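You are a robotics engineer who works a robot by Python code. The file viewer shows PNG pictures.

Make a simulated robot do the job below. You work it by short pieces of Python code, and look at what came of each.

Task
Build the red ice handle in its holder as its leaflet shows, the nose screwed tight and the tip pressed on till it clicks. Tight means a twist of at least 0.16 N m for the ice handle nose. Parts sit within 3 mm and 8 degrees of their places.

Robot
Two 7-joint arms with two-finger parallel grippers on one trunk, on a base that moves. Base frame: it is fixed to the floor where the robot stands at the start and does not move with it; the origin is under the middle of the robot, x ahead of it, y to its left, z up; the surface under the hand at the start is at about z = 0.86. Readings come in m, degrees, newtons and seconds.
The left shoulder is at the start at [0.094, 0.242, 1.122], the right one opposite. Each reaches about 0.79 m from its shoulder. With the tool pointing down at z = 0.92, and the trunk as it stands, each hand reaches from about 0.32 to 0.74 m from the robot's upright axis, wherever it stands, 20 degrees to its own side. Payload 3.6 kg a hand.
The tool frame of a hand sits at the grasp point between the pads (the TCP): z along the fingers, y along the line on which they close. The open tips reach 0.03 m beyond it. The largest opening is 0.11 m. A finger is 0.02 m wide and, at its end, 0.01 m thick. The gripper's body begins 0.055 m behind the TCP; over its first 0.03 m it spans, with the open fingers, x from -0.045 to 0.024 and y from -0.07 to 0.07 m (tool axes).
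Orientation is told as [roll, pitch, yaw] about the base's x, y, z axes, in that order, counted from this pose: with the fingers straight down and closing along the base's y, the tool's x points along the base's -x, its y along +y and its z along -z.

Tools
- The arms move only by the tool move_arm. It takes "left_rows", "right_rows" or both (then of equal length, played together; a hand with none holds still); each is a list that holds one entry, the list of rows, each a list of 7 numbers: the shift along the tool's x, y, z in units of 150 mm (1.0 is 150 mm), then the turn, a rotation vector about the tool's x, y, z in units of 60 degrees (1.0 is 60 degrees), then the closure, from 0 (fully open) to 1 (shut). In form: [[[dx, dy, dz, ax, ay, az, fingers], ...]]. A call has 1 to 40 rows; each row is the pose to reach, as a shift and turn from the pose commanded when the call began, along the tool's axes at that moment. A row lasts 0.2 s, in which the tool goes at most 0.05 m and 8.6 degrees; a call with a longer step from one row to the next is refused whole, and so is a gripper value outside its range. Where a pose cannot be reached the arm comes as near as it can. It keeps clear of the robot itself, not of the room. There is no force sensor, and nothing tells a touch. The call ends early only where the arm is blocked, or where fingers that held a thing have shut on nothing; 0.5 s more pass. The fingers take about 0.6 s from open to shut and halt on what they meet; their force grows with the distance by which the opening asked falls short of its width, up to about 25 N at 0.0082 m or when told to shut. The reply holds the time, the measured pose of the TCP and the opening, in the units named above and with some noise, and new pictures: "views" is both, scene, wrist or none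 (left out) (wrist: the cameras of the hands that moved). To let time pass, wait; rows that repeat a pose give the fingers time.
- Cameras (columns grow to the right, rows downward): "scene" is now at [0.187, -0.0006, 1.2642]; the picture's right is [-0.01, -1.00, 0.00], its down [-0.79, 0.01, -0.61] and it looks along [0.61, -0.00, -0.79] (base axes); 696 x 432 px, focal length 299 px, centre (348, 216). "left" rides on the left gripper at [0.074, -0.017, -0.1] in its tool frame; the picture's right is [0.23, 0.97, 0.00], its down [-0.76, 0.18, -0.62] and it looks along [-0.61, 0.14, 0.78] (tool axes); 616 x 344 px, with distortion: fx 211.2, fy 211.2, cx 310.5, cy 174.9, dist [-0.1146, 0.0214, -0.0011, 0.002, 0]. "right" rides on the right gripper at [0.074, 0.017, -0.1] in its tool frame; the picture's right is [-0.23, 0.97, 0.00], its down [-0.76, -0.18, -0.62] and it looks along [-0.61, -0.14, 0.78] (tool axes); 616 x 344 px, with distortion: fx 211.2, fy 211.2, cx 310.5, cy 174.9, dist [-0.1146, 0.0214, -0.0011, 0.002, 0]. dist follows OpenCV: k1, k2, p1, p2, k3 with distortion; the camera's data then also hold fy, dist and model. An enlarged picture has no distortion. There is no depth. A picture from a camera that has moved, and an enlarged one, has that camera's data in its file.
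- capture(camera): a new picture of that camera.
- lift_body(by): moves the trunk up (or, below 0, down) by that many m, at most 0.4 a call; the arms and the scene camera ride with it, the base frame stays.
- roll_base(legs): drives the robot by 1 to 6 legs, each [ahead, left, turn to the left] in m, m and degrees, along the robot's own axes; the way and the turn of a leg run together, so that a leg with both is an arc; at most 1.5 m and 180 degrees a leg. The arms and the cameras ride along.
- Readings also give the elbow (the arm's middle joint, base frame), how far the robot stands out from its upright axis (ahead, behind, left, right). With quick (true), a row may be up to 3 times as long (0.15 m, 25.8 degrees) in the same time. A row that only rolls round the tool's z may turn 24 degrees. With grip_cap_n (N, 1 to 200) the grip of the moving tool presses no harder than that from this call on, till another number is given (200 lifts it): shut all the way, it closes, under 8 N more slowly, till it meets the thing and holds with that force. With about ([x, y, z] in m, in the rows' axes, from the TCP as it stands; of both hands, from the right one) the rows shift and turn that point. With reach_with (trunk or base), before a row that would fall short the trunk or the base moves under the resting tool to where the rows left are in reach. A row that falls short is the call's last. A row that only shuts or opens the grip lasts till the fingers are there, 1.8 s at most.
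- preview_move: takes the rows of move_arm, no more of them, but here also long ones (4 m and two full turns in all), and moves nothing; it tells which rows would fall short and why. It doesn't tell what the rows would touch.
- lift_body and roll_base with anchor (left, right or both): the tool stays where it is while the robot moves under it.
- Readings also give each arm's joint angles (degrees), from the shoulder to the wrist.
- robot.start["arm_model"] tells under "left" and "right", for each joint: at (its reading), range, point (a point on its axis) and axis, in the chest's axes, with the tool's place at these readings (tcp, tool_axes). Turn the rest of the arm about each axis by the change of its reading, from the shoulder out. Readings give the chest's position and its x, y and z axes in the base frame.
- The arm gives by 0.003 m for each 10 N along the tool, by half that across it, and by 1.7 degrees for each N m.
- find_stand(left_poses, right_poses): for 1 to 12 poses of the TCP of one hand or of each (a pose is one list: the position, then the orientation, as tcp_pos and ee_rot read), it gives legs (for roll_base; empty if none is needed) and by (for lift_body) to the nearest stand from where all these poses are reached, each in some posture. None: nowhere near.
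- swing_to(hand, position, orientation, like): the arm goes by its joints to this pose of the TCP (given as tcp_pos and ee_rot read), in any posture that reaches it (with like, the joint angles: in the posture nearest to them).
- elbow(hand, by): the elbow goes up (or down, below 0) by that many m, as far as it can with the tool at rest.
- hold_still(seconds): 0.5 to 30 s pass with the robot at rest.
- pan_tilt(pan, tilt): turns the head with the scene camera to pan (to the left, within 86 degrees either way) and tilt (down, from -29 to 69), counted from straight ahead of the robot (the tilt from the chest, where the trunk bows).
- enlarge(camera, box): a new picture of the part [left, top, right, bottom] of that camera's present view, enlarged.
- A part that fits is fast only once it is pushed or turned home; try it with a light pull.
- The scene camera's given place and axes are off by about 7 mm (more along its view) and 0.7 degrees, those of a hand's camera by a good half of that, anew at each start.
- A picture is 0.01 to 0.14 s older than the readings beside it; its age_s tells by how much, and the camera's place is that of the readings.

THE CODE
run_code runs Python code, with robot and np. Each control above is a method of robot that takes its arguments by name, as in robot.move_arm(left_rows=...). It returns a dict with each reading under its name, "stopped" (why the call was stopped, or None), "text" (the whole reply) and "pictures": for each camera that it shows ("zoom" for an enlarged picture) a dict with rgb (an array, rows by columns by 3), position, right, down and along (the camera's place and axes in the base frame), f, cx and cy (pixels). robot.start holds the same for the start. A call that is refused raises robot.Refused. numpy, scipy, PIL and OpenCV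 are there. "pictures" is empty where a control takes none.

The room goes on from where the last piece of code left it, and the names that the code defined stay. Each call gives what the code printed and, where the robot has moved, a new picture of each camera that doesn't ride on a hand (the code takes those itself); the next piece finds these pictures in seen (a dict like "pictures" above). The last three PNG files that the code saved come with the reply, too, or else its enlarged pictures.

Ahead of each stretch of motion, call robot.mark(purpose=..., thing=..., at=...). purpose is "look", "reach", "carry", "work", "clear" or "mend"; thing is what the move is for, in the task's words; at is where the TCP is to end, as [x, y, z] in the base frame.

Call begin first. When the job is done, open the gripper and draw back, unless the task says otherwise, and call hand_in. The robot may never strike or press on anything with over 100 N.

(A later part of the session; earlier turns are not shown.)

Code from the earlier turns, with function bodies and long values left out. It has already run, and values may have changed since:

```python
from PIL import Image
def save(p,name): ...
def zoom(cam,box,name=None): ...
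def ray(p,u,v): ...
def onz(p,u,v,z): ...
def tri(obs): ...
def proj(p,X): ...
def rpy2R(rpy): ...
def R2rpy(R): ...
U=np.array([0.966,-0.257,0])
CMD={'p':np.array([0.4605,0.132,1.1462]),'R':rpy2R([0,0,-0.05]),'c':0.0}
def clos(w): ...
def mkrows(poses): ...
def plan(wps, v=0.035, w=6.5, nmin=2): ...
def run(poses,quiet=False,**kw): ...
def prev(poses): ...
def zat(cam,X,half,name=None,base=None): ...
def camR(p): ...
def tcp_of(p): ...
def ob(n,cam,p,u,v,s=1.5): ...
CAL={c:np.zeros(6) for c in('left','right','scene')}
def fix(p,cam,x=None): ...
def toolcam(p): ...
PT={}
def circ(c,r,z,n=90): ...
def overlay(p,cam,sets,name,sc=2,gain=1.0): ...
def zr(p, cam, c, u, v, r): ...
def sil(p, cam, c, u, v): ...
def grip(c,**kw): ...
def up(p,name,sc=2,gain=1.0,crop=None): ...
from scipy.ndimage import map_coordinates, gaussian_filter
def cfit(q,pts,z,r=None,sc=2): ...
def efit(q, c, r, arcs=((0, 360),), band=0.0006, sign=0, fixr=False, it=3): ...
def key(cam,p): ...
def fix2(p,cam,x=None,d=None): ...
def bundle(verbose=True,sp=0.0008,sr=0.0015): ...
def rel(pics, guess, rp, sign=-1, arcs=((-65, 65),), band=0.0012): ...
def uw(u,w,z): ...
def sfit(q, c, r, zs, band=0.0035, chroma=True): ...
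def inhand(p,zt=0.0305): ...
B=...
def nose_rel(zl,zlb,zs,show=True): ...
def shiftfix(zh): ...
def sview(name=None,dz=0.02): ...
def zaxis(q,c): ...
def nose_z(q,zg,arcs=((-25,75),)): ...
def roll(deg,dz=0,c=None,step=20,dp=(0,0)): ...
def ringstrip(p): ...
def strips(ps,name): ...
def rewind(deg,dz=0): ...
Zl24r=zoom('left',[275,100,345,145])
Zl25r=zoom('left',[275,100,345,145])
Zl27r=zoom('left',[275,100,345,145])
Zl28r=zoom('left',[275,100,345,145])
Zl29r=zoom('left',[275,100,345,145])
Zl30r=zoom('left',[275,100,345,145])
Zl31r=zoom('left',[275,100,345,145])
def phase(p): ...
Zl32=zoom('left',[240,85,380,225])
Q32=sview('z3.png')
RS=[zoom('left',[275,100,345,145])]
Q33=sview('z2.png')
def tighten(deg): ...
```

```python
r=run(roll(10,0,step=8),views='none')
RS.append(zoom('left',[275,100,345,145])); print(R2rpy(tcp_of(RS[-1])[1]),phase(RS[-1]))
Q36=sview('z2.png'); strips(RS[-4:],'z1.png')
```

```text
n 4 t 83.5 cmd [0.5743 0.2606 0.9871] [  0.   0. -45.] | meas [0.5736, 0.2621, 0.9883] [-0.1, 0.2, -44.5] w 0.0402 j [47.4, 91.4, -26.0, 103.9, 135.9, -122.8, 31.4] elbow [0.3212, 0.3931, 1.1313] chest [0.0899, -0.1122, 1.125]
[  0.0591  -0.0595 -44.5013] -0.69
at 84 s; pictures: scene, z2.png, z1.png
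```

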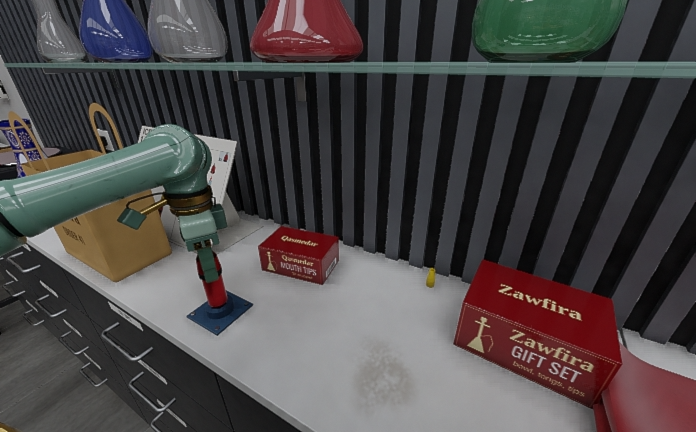

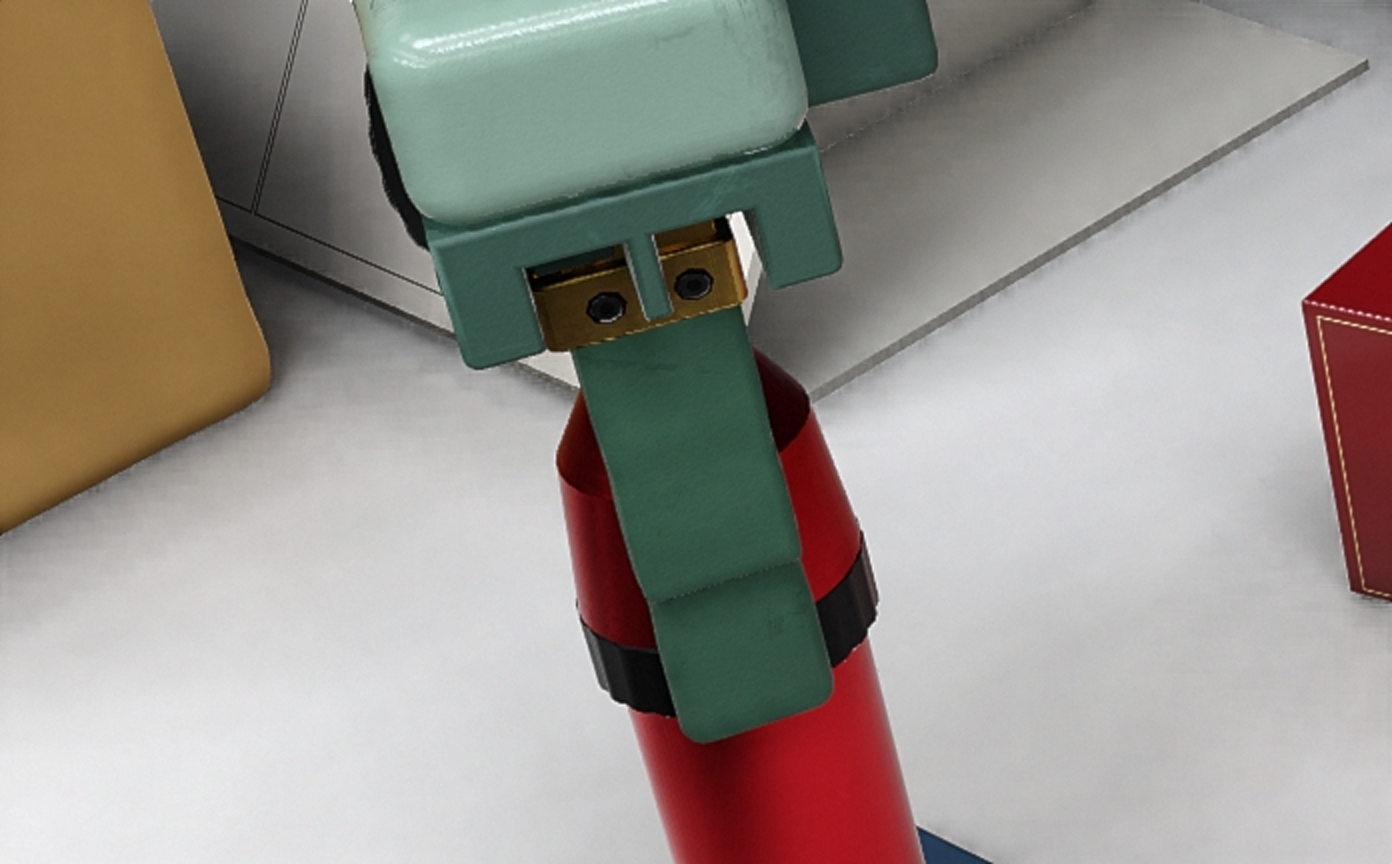

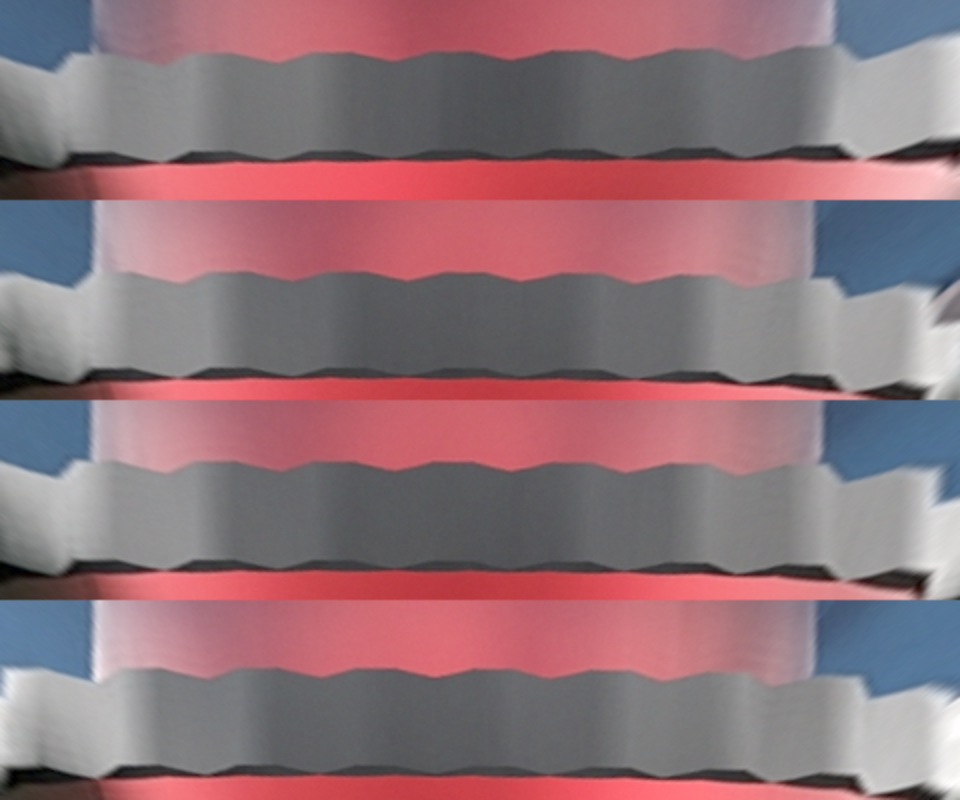

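```python
r=run(roll(17,0,step=8),views='none',grip_cap_n=22)
RS.append(zoom('left',[275,100,345,145])); print(R2rpy(tcp_of(RS[-1])[1]),phase(RS[-1]))
Q37=sview('z2.png'); strips(RS[-3:],'z1.png')
```

```text
n 5 t 84.8 cmd [0.5743 0.2606 0.9871] [  0.   0. -62.] | meas [0.5735, 0.2622, 0.9881] [0.0, -0.2, -61.2] w 0.0395 j [47.5, 91.8, -26.4, 104.0, 135.6, -121.7, 14.0] elbow [0.3198, 0.3946, 1.1342] chest [0.0899, -0.1124, 1.125]
[ -0.0146  -0.1882 -61.1554] -1.34
at 85 s; pictures: scene, z2.png, z1.png
```

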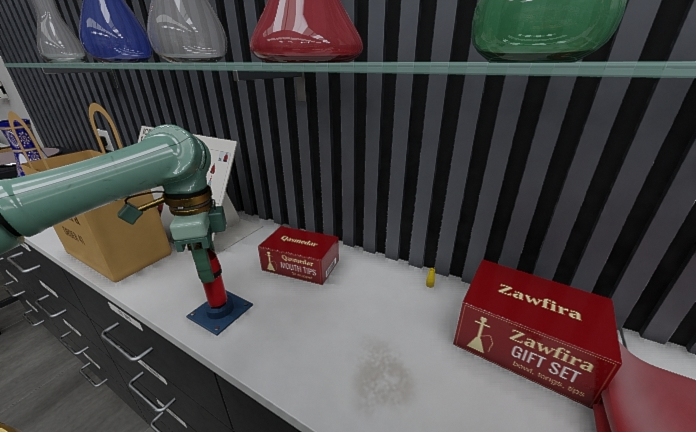

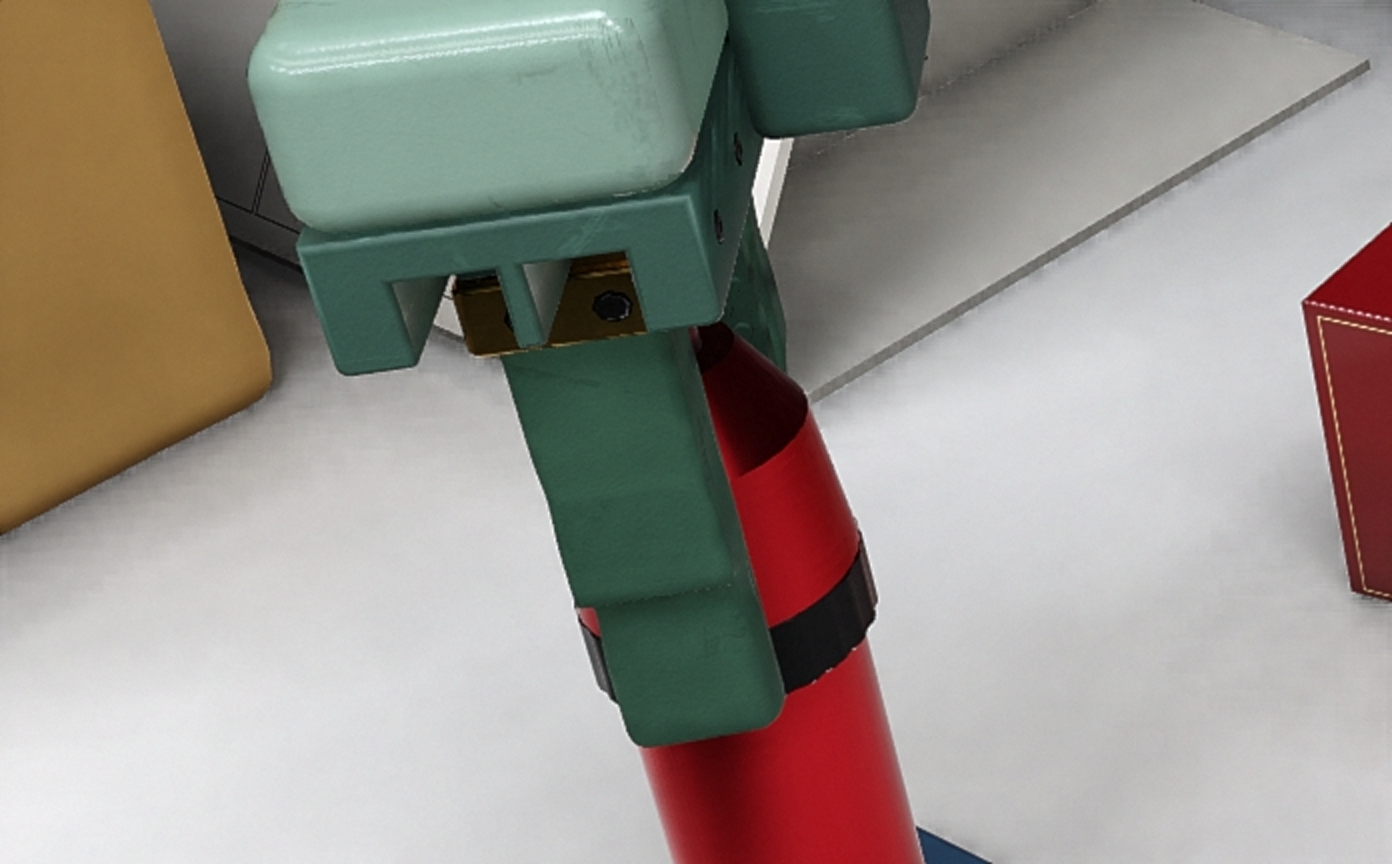

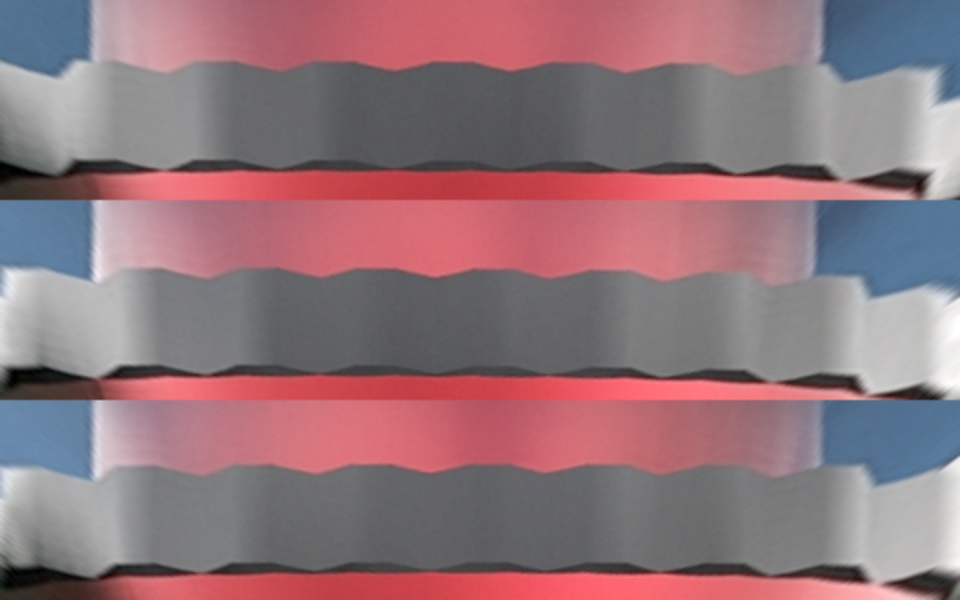

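```python
a=CMD['p'].copy(); Y=PT['yel'].copy(); fw=np.array([np.cos(np.radians(-62)),np.sin(np.radians(-62)),0])
robot.mark(purpose='clear',thing='ice handle nose',at=[float(x) for x in a+0.05*fw+[0,0,0.008]])
r=grip(clos(0.06))
Ey=[0,-20,-15]; Ry=rpy2R(Ey)
Gy=np.r_[Y[:2],0.8595+0.012]-0.025*Ry[:,2]; print(Gy)
robot.mark(purpose='reach',thing='yellow tip',at=[float(x) for x in Gy])
ps=plan([(a+0.05*fw+[0,0,0.008],[0,0,-61],None),(uw(0.64,0.19,0.99),[0,-12,-32],clos(0.05)),(Gy-0.045*Ry[:,2],Ey,clos(0.042))],v=0.034)
prev(ps)
r=run(ps,views='wrist'); L40=r['pictures']['left']; save(L40,'l.png'); print(tcp_of(L40)[0])
Zl40=zoom('left',[255,90,365,160])
overlay(Zl40,'left',[circ(Y,0.0057,Y[2]),circ(Y,0.0095,0.8755),circ(Y,0.0095,0.8595)],'z1.png',gain=1.3)
Zs40=zat('scene',Y,58,'z2.png')
```

```text
n 1 t 85.3 cmd [0.5743 0.2606 0.9871] [  0.   0. -62.] | meas [0.574, 0.262, 0.9878] [0.0, -0.2, -61.5] w 0.0607 j [47.4, 92.0, -26.6, 104.2, 135.5, -121.4, 13.5] elbow [0.3215, 0.3977, 1.1326] chest [0.0899, -0.1123, 1.125]
[ 0.7473 -0.1399  0.895 ]
every row is in reach
n 18 t 89.3 cmd [ 0.7324 -0.1359  0.9373] [  0. -20. -15.] | meas [0.7341, -0.1346, 0.9378] [0.0, -20.0, -15.1] w 0.0433 j [82.1, 20.8, -51.8, 67.7, 84.8, -114.8, 75.6] elbow [0.4914, 0.0948, 1.0353] chest [0.0898, -0.1123, 1.1255]
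[ 0.7314 -0.1346  0.9395]
at 89 s; pictures: scene, l.png, z1.png, z2.png
```

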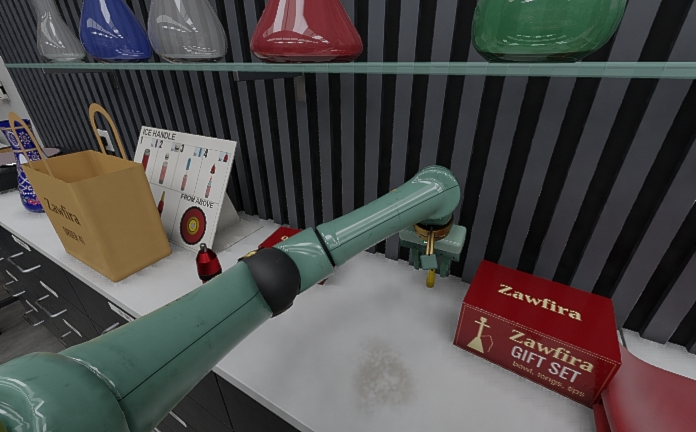

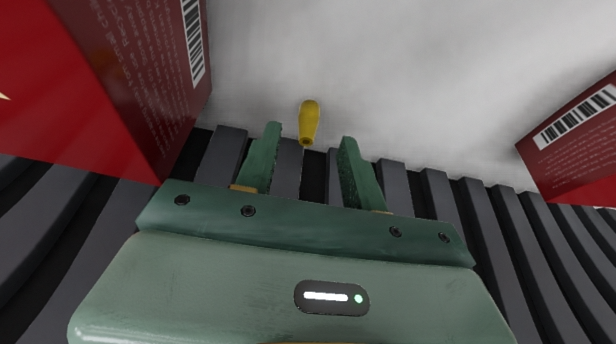

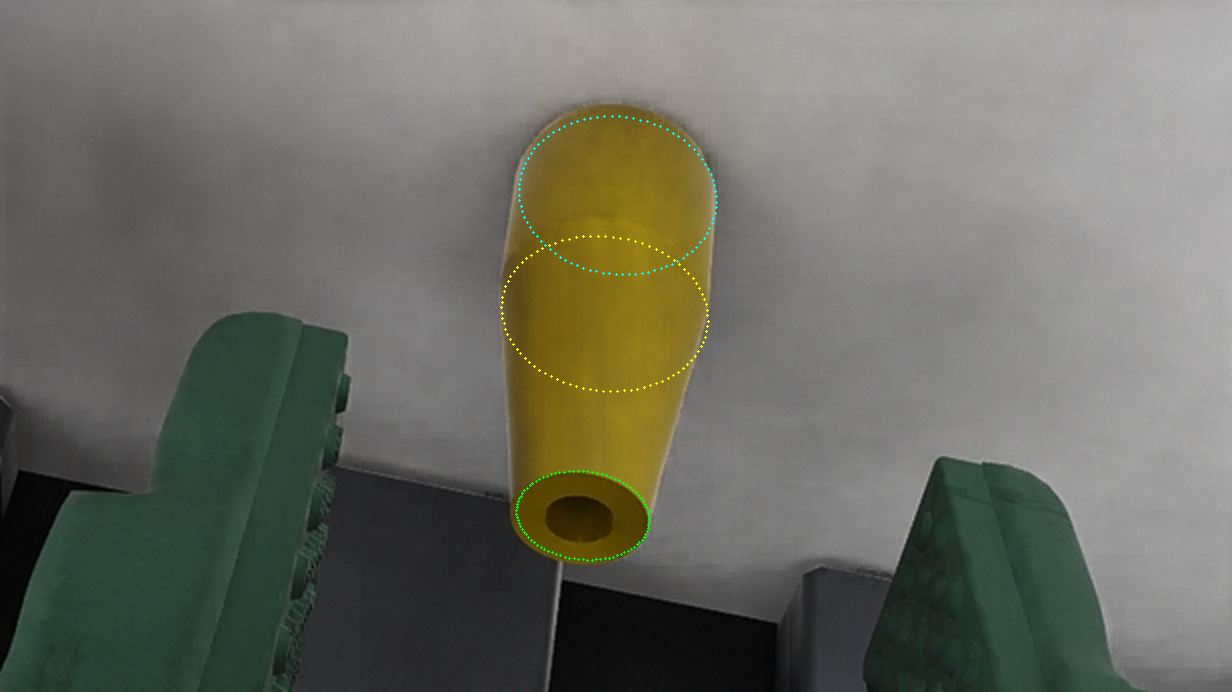

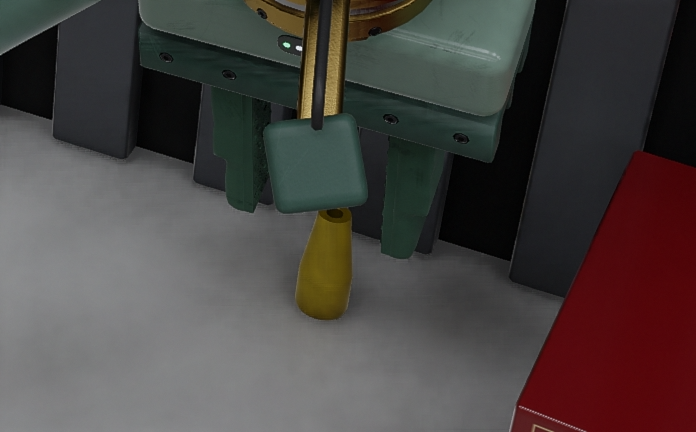

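```python
t=tcp_of(L40)[0]; q=fix(Zl40,'left')
c=efit(q,np.r_[Y[:2]-0.001*U[:2],0.859],0.0096,((-70,70),),fixr=True,band=0.001); print(c)
G=np.r_[c[0][:2],0.870]-0.025*Ry[:,2]; err=t-CMD['p']; print(G,err)
r=run(plan([(G-err*[0.3,0.8,0],None,clos(0.036))],v=0.016),views='none')
Zl41=zoom('left',[250,105,375,205],'z1.png'); t,R=tcp_of(Zl41); print(t)
c=efit(fix(Zl41,'left'),c[0],0.0096,((-70,70),),fixr=True,band=0.0015); print(c,R.T@(c[0]+[0,0,0.011]-t))
Zs41=zat('scene',Y,58,'z2.png')
```

```text
(array([ 0.7552, -0.1423,  0.859 ]), 0.0096, 0.16)
[ 0.7469 -0.1401  0.8935] [-0.001   0.0013  0.0022]
n 5 t 90.7 cmd [ 0.7472 -0.1411  0.8935] [  0. -20. -15.] | meas [0.7481, -0.1409, 0.8919] [-0.5, -20.0, -14.9] w 0.0363 j [79.5, 18.3, -52.4, 60.6, 77.6, -104.9, 67.9] elbow [0.4858, 0.0801, 1.0235] chest [0.0898, -0.1124, 1.1255]
[ 0.7475 -0.1411  0.893 ]
(array([ 0.7553, -0.1431,  0.859 ]), 0.0096, 0.17) [0.0004 0.0003 0.0243]
at 91 s; pictures: scene, z1.png, z2.png
```

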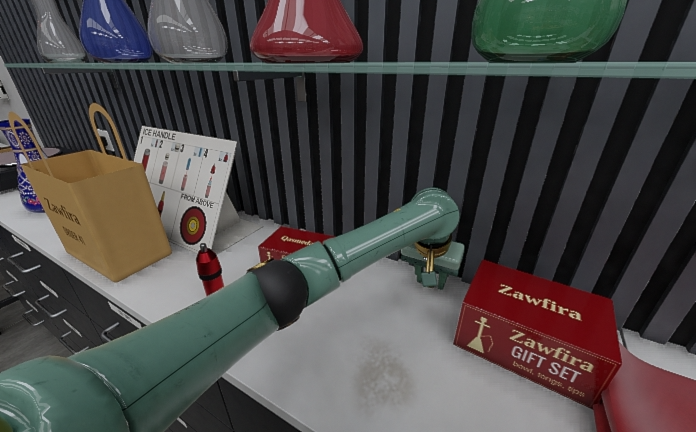

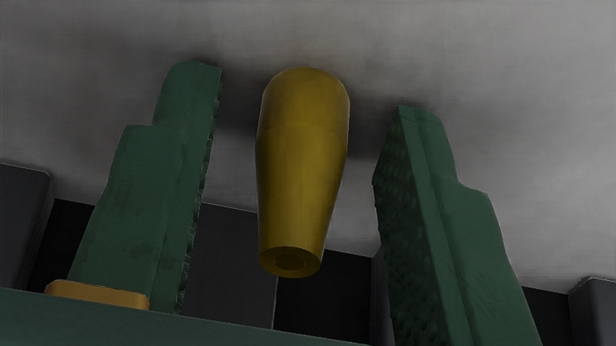

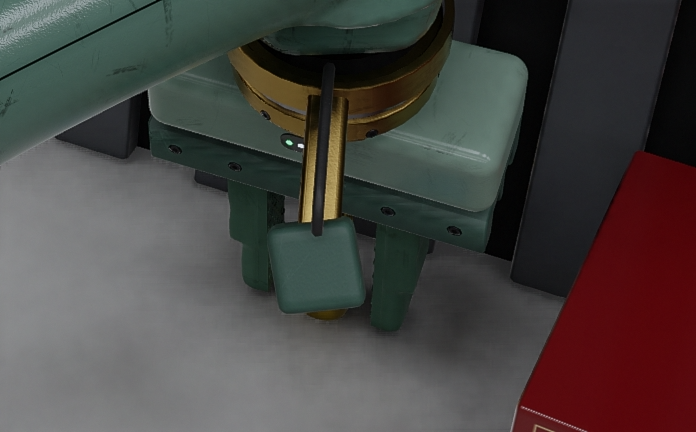

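```python
r=grip(1.0,grip_cap_n=25)
Zl42=zoom('left',[250,105,375,205],'z3.png')
if 0.015<r['left_gripper_width']<0.021:
    t,R=tcp_of(Zl42); TB=R.T@(np.array([0.7553,-0.1431,0.859])-t); print(TB)
    E2=[0,-20,-8]; a=CMD['p'].copy(); b=np.array([0.5743,0.2606,1.027])-rpy2R(E2)@np.array([TB[0],0,TB[2]])
    robot.mark(purpose='carry',thing='yellow tip',at=[float(b[0]),float(b[1]),float(b[2]-0.009)])
    ps=plan([(uw(.742,.062,.925),None,None),(uw(.58,.19,1.025),[0,-20,-12],None),(b+[-0.008,-0.04,0.008],E2,None),(b,None,None)],v=0.036)
    prev(ps)
    r=run(ps,views='wrist'); L43=r['pictures']['left']; print(tcp_of(L43)[0])
    Zl43=zoom('left',[250,90,375,200],'z1.png')
    Q43=sview('z2.png',dz=0.06)
```

```text
n 1 t 91.3 cmd [ 0.7472 -0.1411  0.8935] [  0. -20. -15.] | meas [0.7477, -0.1408, 0.8918] [-0.3, -19.9, -15.0] w 0.0179 j [79.5, 18.4, -52.4, 60.7, 77.6, -105.0, 68.0] elbow [0.4858, 0.0801, 1.0235] chest [0.0896, -0.1124, 1.1255]
[0.0037 0.0004 0.0348]
every row is in reach
n 19 t 95.3 cmd [0.566  0.2618 1.061 ] [ -0. -20.  -8.] | meas [0.5665, 0.2637, 1.0607] [-0.2, -20.2, -8.0] w 0.0179 j [77.8, 103.4, -47.4, 115.5, 127.3, -104.7, 60.0] elbow [0.2599, 0.4115, 1.1572] chest [0.0904, -0.1103, 1.1259]
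[0.5646 0.2628 1.0619]
at 95 s; pictures: scene, z3.png, z1.png, z2.png
```

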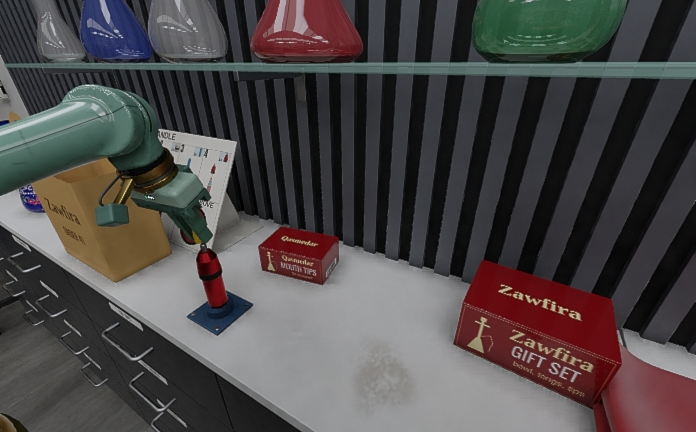

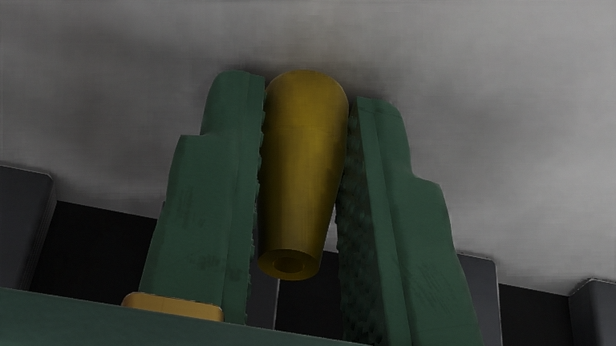

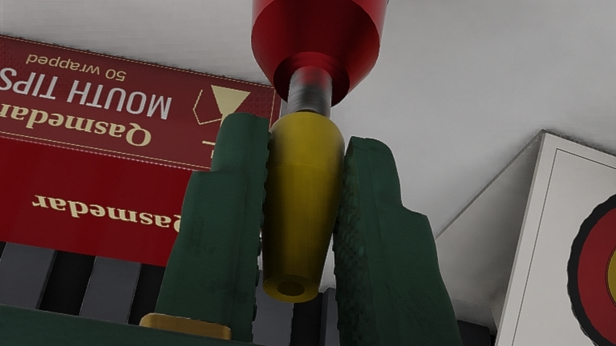

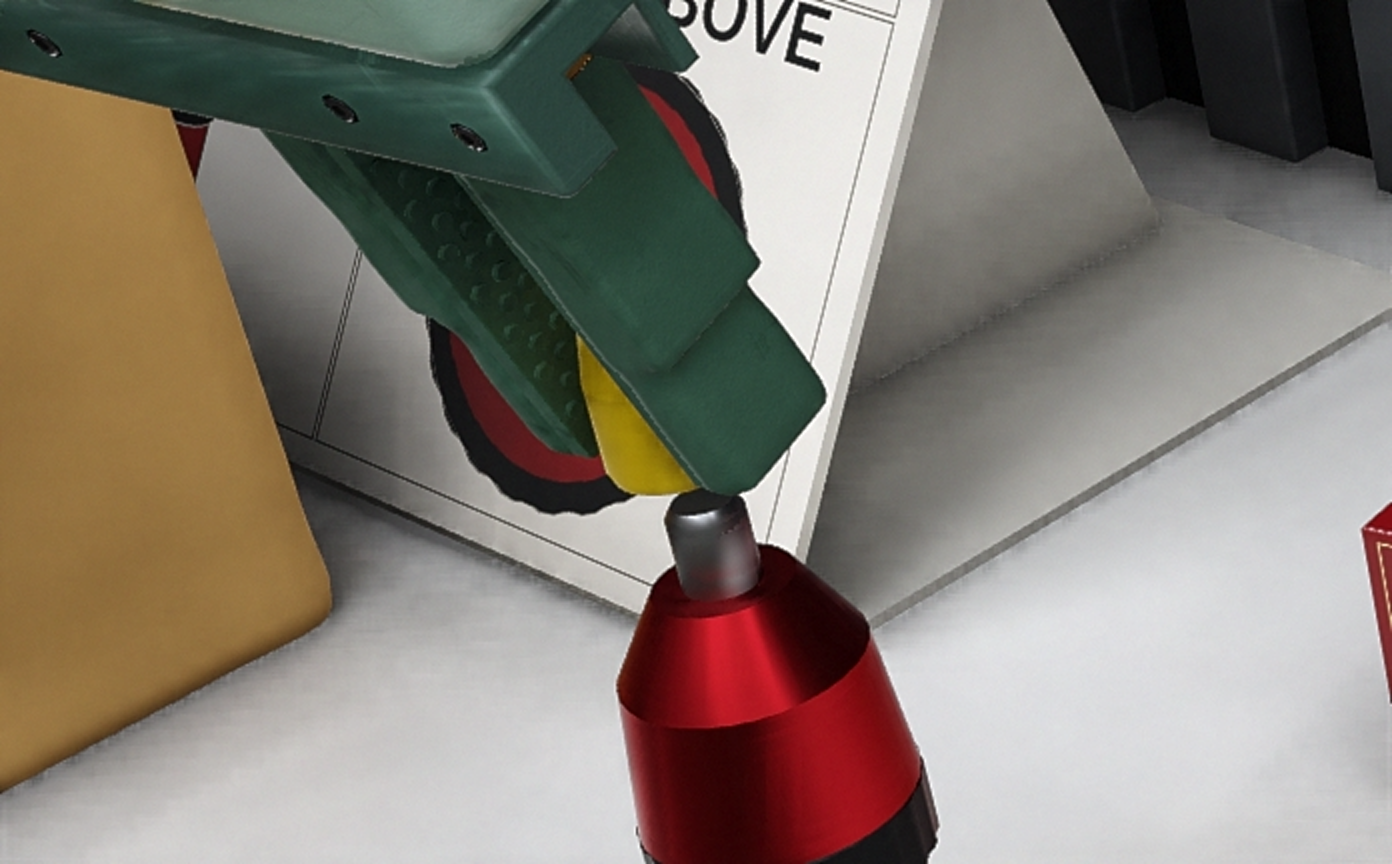

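```python
CAL['none']=np.zeros(6)
def edge_at(q,r,z,s,band=0.004):
    g=gaussian_filter(q['rgb'].astype(float),(0.6,0.6,0)); d=(B-q['position'])[:2]; d/=np.linalg.norm(d); n=np.array([-d[1],d[0],0]); t=np.linspace(r-band,r+band,161); acc=0
    for dz in(-0.0007,0,0.0007):
        uv=proj(q,np.r_[B[:2],z+dz]+s*t[:,None]*n)-0.5
        acc=acc+np.stack([map_coordinates(g[...,ch],[uv[:,1],uv[:,0]],order=3,mode='nearest') for ch in range(3)],-1)
    return round(float(s*t[np.linalg.norm(np.gradient(acc,axis=0),axis=1).argmax()]*1000),2)
Zl43b=zoom('left',[280,100,340,145]); ql=fix(Zl43b,'left'); t,R=tcp_of(Zl43b); tb=t+R@TB; print(tb)
print('S tip left edge',[edge_at(Q43,0.011,z,1) for z in(1.029,1.032,1.036,1.040)],'spigot',[(edge_at(Q43,0.0055,z,1,.002),edge_at(Q43,0.0055,z,-1,.002)) for z in(1.012,1.015)])
print('L tip',[(edge_at(ql,0.0096,z,1,.002),edge_at(ql,0.0096,z,-1,.002)) for z in(1.028,1.030)],'spigot',[(edge_at(ql,0.0055,z,1,.002),edge_at(ql,0.0055,z,-1,.002)) for z in(1.008,1.012,1.015)])
c=efit(ql,tb,0.0096,((-70,70),),band=0.0012); print(c, efit(ql,tb,0.0096,((-70,70),),band=0.0012,fixr=True))
n1=efit(ql,np.r_[B[:2],1.0045],0.0097,((-80,80),),band=0.0012); print(n1)
sets=[circ(c[0],c[1],c[0][2]),circ(n1[0],n1[1],1.0045),circ(B,0.0043,1.0187)]
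overlay(Zl43b,'left',sets,'z1.png',gain=1.6); overlay(Q43,'none',sets,'z2.png',gain=1.5)
```

```text
[0.5731 0.2618 1.0279]
S tip left edge [10.8, 10.85, 10.8, 10.8] spigot [(5.4, -5.55), (5.35, -5.58)]
L tip [(10.88, -8.02), (10.3, -8.35)] spigot [(6.17, -4.82), (6.22, -4.82), (6.75, -6.42)]
(array([0.5722, 0.2616, 1.0279]), 0.00872, 0.002) (array([0.5732, 0.2616, 1.0279]), 0.0096, 0.158)
(array([0.576 , 0.2618, 1.0045]), 0.01006, 0.003)
at 95 s; pictures: z1.png, z2.png
```

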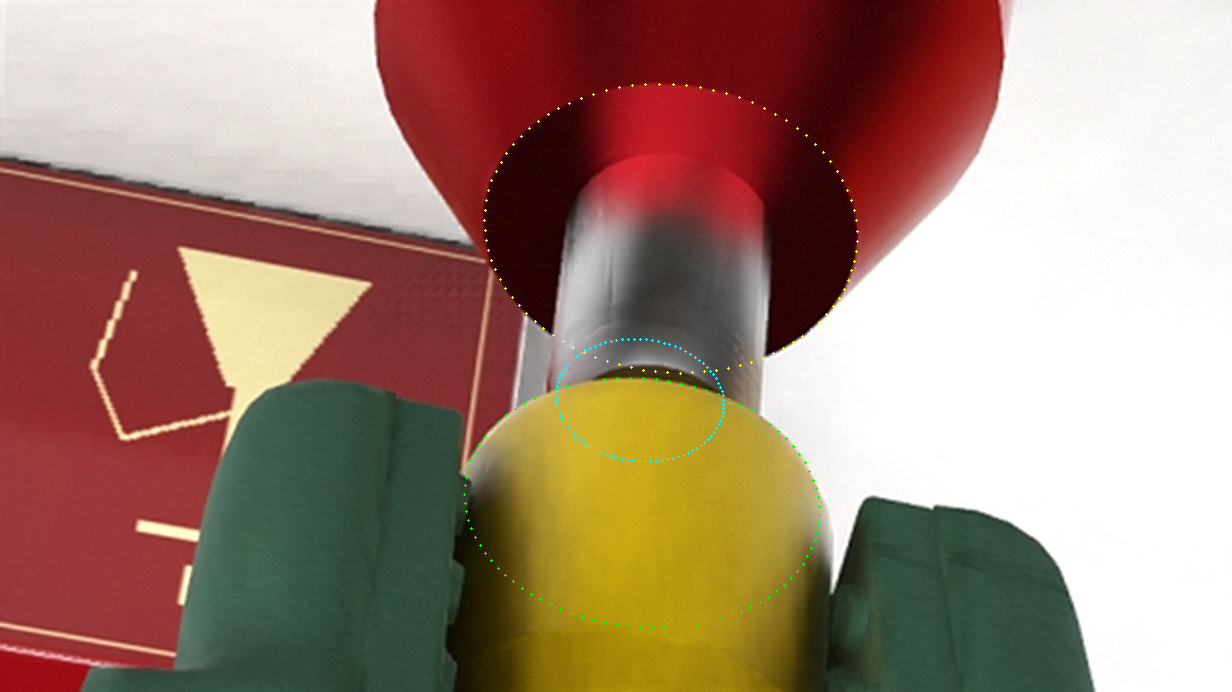

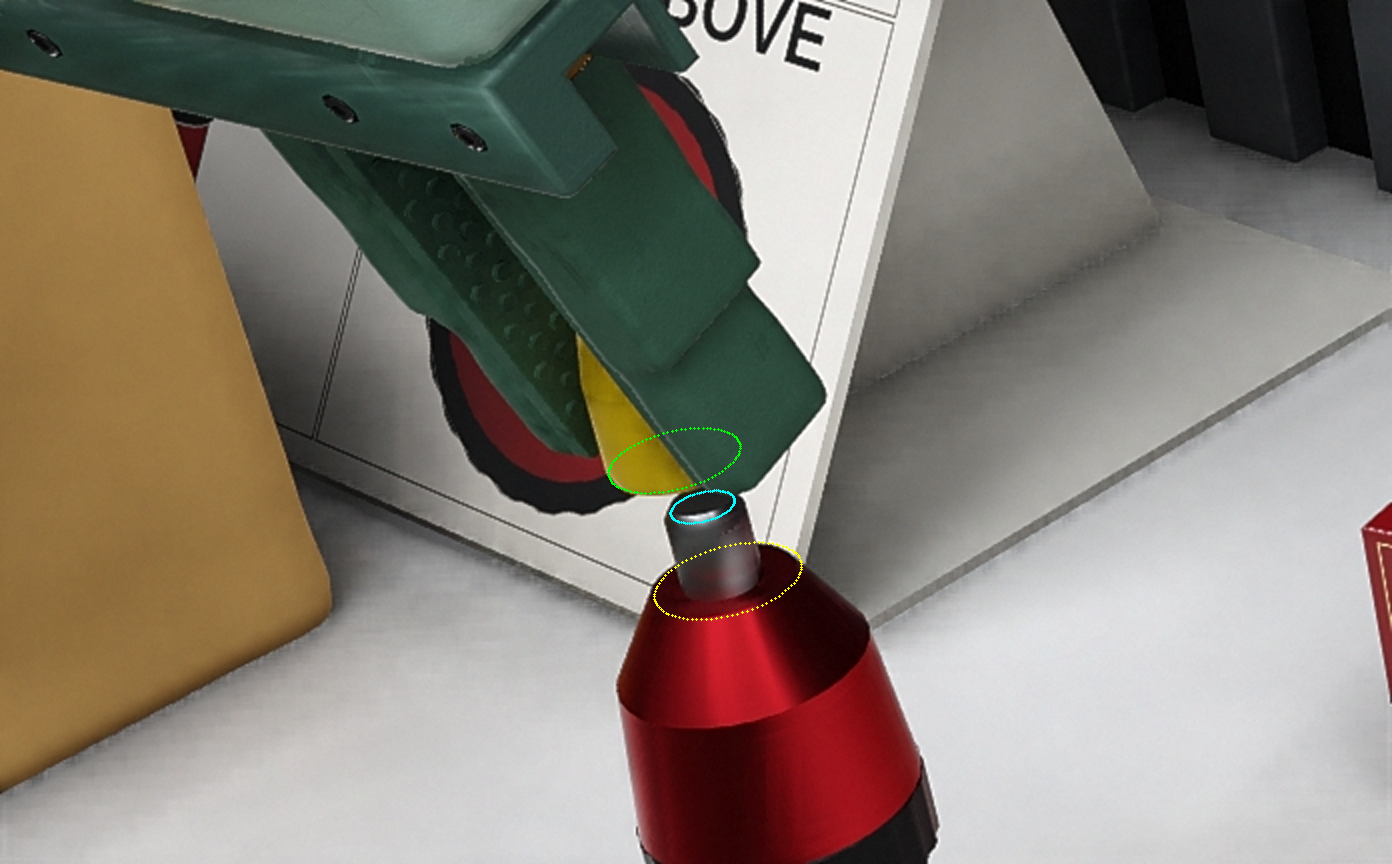

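```python
a=CMD['p'].copy()
r=run(plan([(a+[0.0026,0.0,-0.0065],None,None)],v=0.008),views='none')
Zl44=zoom('left',[280,100,340,145]); ql=fix(Zl44,'left'); t,R=tcp_of(Zl44); tb=t+R@TB; print(tb)
Q44=sview(dz=0.06)
print('S tip left edge',[edge_at(Q44,0.0095,z,1,.003) for z in(1.024,1.027,1.031)],'spigot',[(edge_at(Q44,0.0055,z,1,.002),edge_at(Q44,0.0055,z,-1,.002)) for z in(1.010,1.012)])
c=efit(ql,tb-[0.0009,0,0],0.0087,((-70,70),),band=0.0008); print(c)
n1=efit(ql,np.r_[B[:2]+[0.001,0.0005],1.0045],0.010,((-80,80),),band=0.0015); print(n1)
up(Zl44,'z1.png',gain=1.6); up(Q44,'z2.png',gain=1.5)
```

```text
n 3 t 96.1 cmd [0.5686 0.2618 1.0545] [ -0. -20.  -8.] | meas [0.5688, 0.2627, 1.056] [-0.1, -20.2, -8.0] w 0.0179 j [77.6, 103.3, -48.3, 115.4, 126.0, -103.3, 59.2] elbow [0.2632, 0.4138, 1.1583] chest [0.0903, -0.1103, 1.1259]
[0.5771 0.2622 1.0218]
S tip left edge [9.2, 9.28, 9.28] spigot [(5.15, -7.42), (5.42, -5.55)]
(array([0.5763, 0.262 , 1.0218]), 0.00871, 0.007)
(array([0.5762, 0.2613, 1.0045]), 0.01001, 0.003)
at 96 s; pictures: scene, z1.png, z2.png
```

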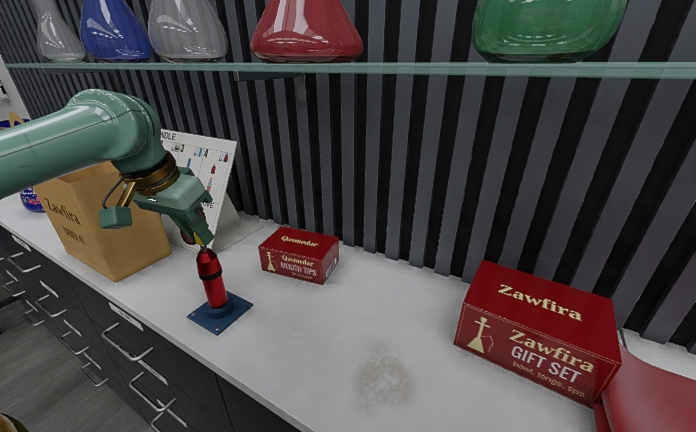

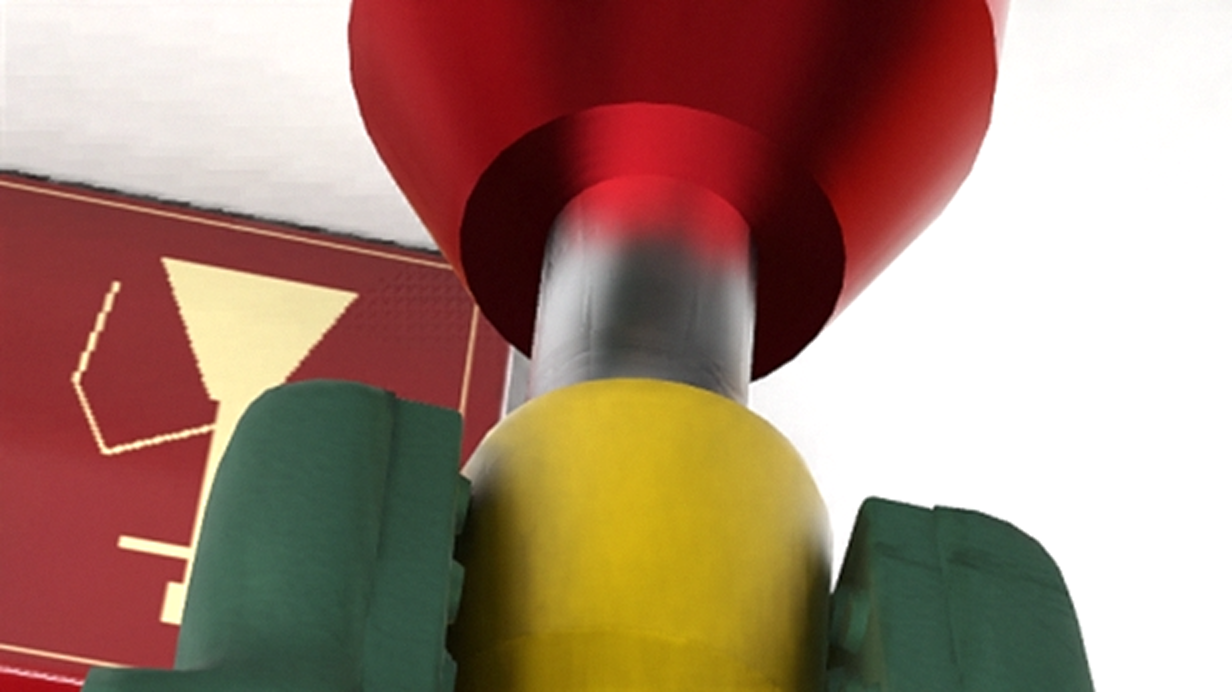

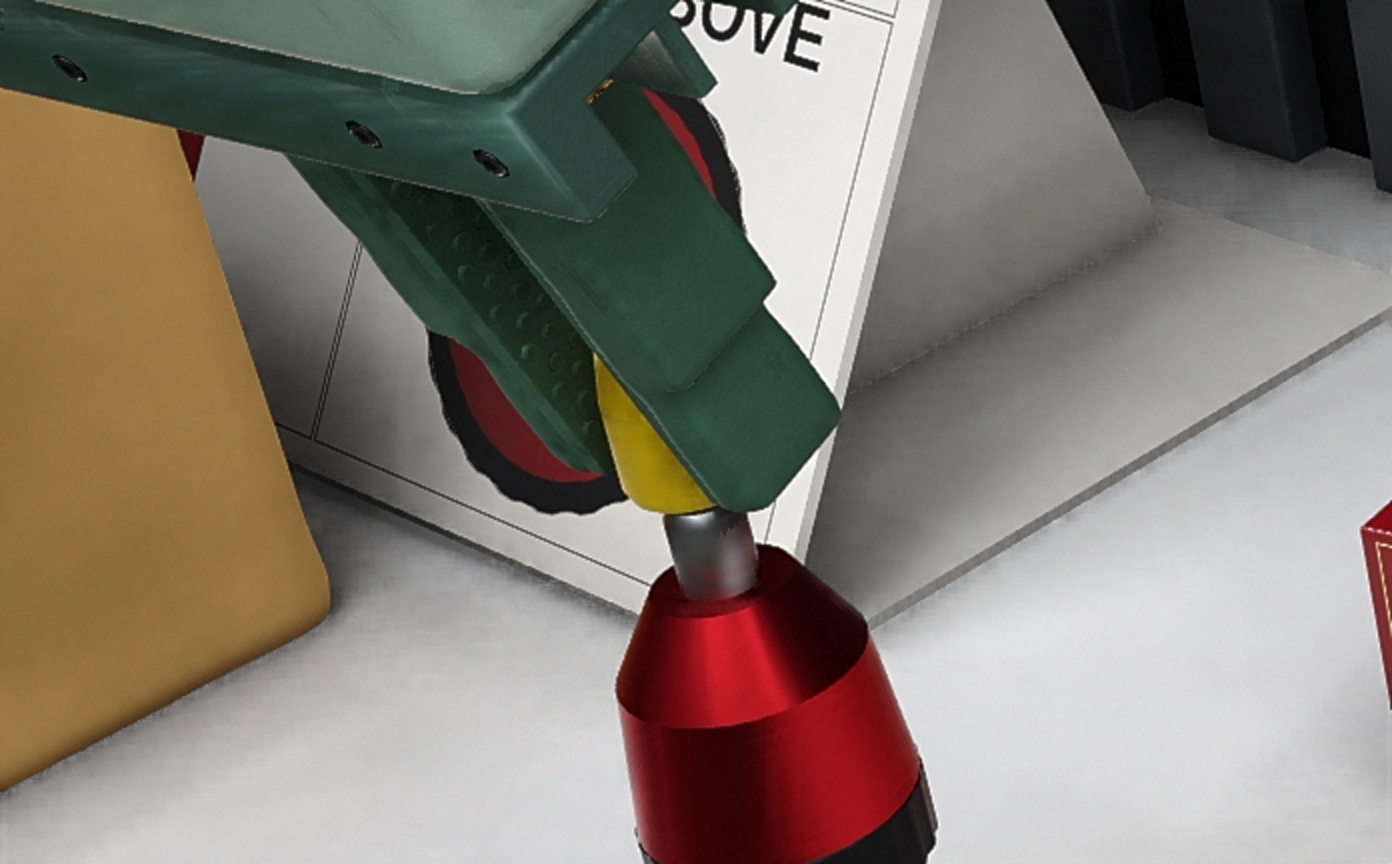

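```python
a=CMD['p'].copy(); A44=a.copy()
robot.mark(purpose='work',thing='yellow tip',at=[float(a[0]),float(a[1]),float(a[2]-0.018)])
r=run(plan([(a+[-0.0002,-0.0006,-0.003],None,None),(a+[-0.0002,-0.0006,-0.021],None,None)],v=0.005),views='none')
Zl45=zoom('left',[250,90,375,200]); t,R=tcp_of(Zl45); print(t+R@TB)
Q45=sview('z2.png',dz=0.06); up(Zl45,'z1.png',gain=1.6)
```

```text
n 7 t 97.8 cmd [0.5684 0.2612 1.0335] [ -0. -20.  -8.] | meas [0.567, 0.2635, 1.0395] [-0.1, -20.4, -7.9] w 0.0179 j [77.1, 104.6, -51.7, 117.0, 122.6, -97.9, 57.4] elbow [0.255, 0.4137, 1.1607] chest [0.0898, -0.1126, 1.1265]
[0.574  0.2618 1.0072]
at 98 s; pictures: scene, z2.png, z1.png
```

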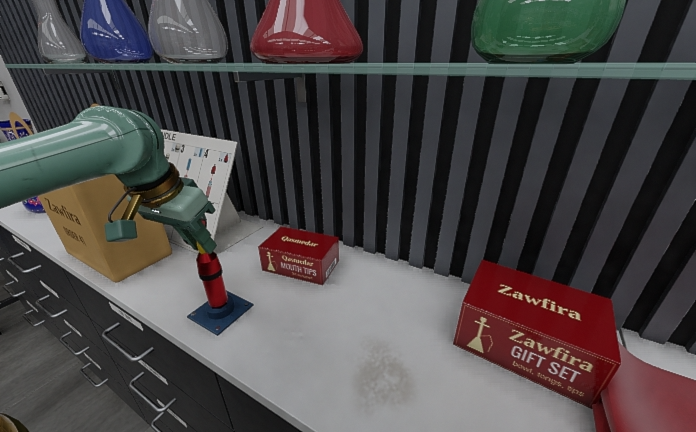

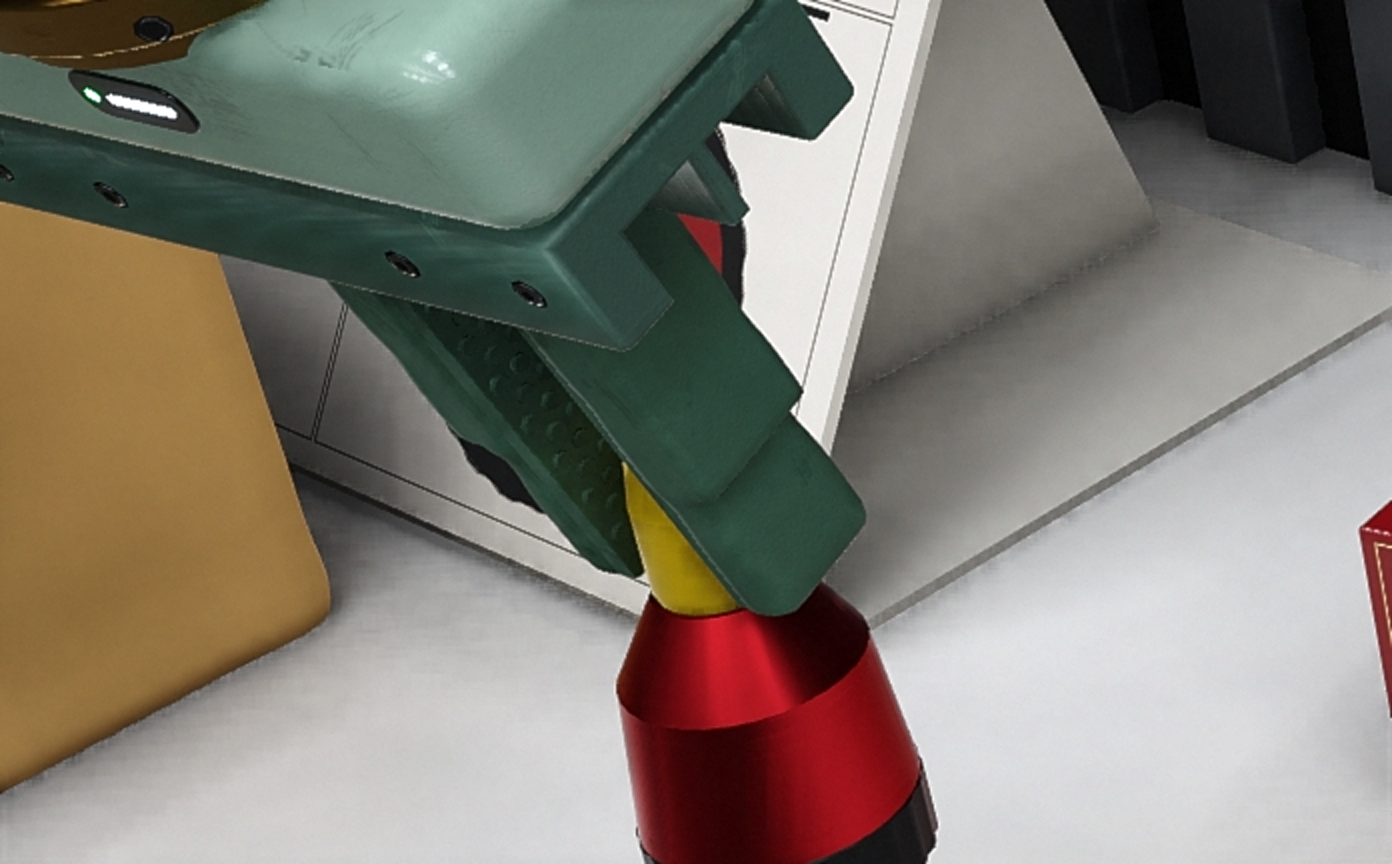

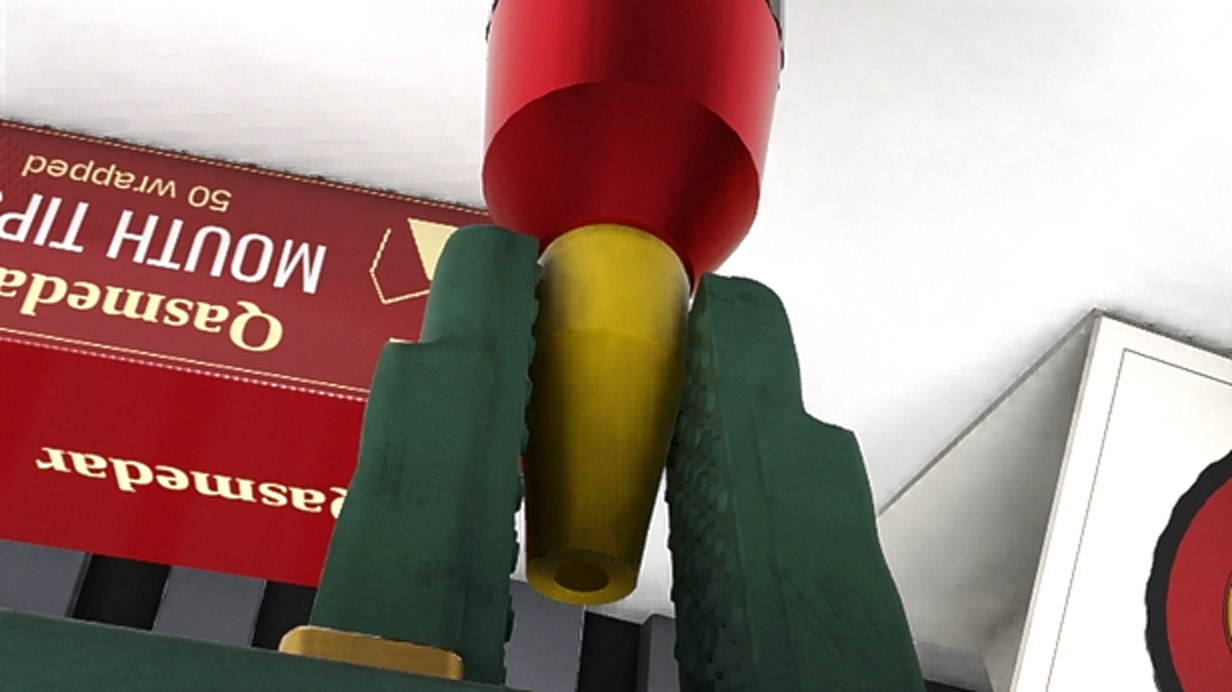

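```python
Zl45b=zoom('left',[280,100,340,145]); Zs45h=zoom('scene',[160,266,276,344]); print(nose_z(Q45,0.9915,((-70,70),)))
a=CMD['p'].copy()
r=run(plan([(a+[0,0,0.0085],None,None)],v=0.005),views='none')
Zl46=zoom('left',[280,100,340,145]); t,R=tcp_of(Zl46); print(t+R@TB)
Q46=sview('z2.png',dz=0.06); print(nose_z(Q46,0.9925,((-70,70),)))
Zs46h=zoom('scene',[160,266,276,344])
Image.fromarray(np.clip(np.hstack([Zl45b['rgb'],Zl46['rgb']])*1.6,0,255).astype(np.uint8)).save('z1.png')
Image.fromarray(np.clip(np.hstack([Zs45h['rgb'],Zs46h['rgb']])*1.6,0,255).astype(np.uint8)).save('z3.png')
```

```text
((0.99142, -0.04), 0.068)
n 4 t 99.1 cmd [0.5684 0.2612 1.042 ] [ -0. -20.  -8.] | meas [0.5682, 0.2617, 1.0402] [-0.3, -19.8, -7.9] w 0.0179 j [76.7, 104.0, -50.5, 116.4, 123.8, -99.6, 58.1] elbow [0.2613, 0.4152, 1.1614] chest [0.0909, -0.1108, 1.1256]
[0.576  0.26   1.0072]
((0.99311, -1.15), 0.066)
at 99 s; pictures: scene, z2.png, z1.png, z3.png
```

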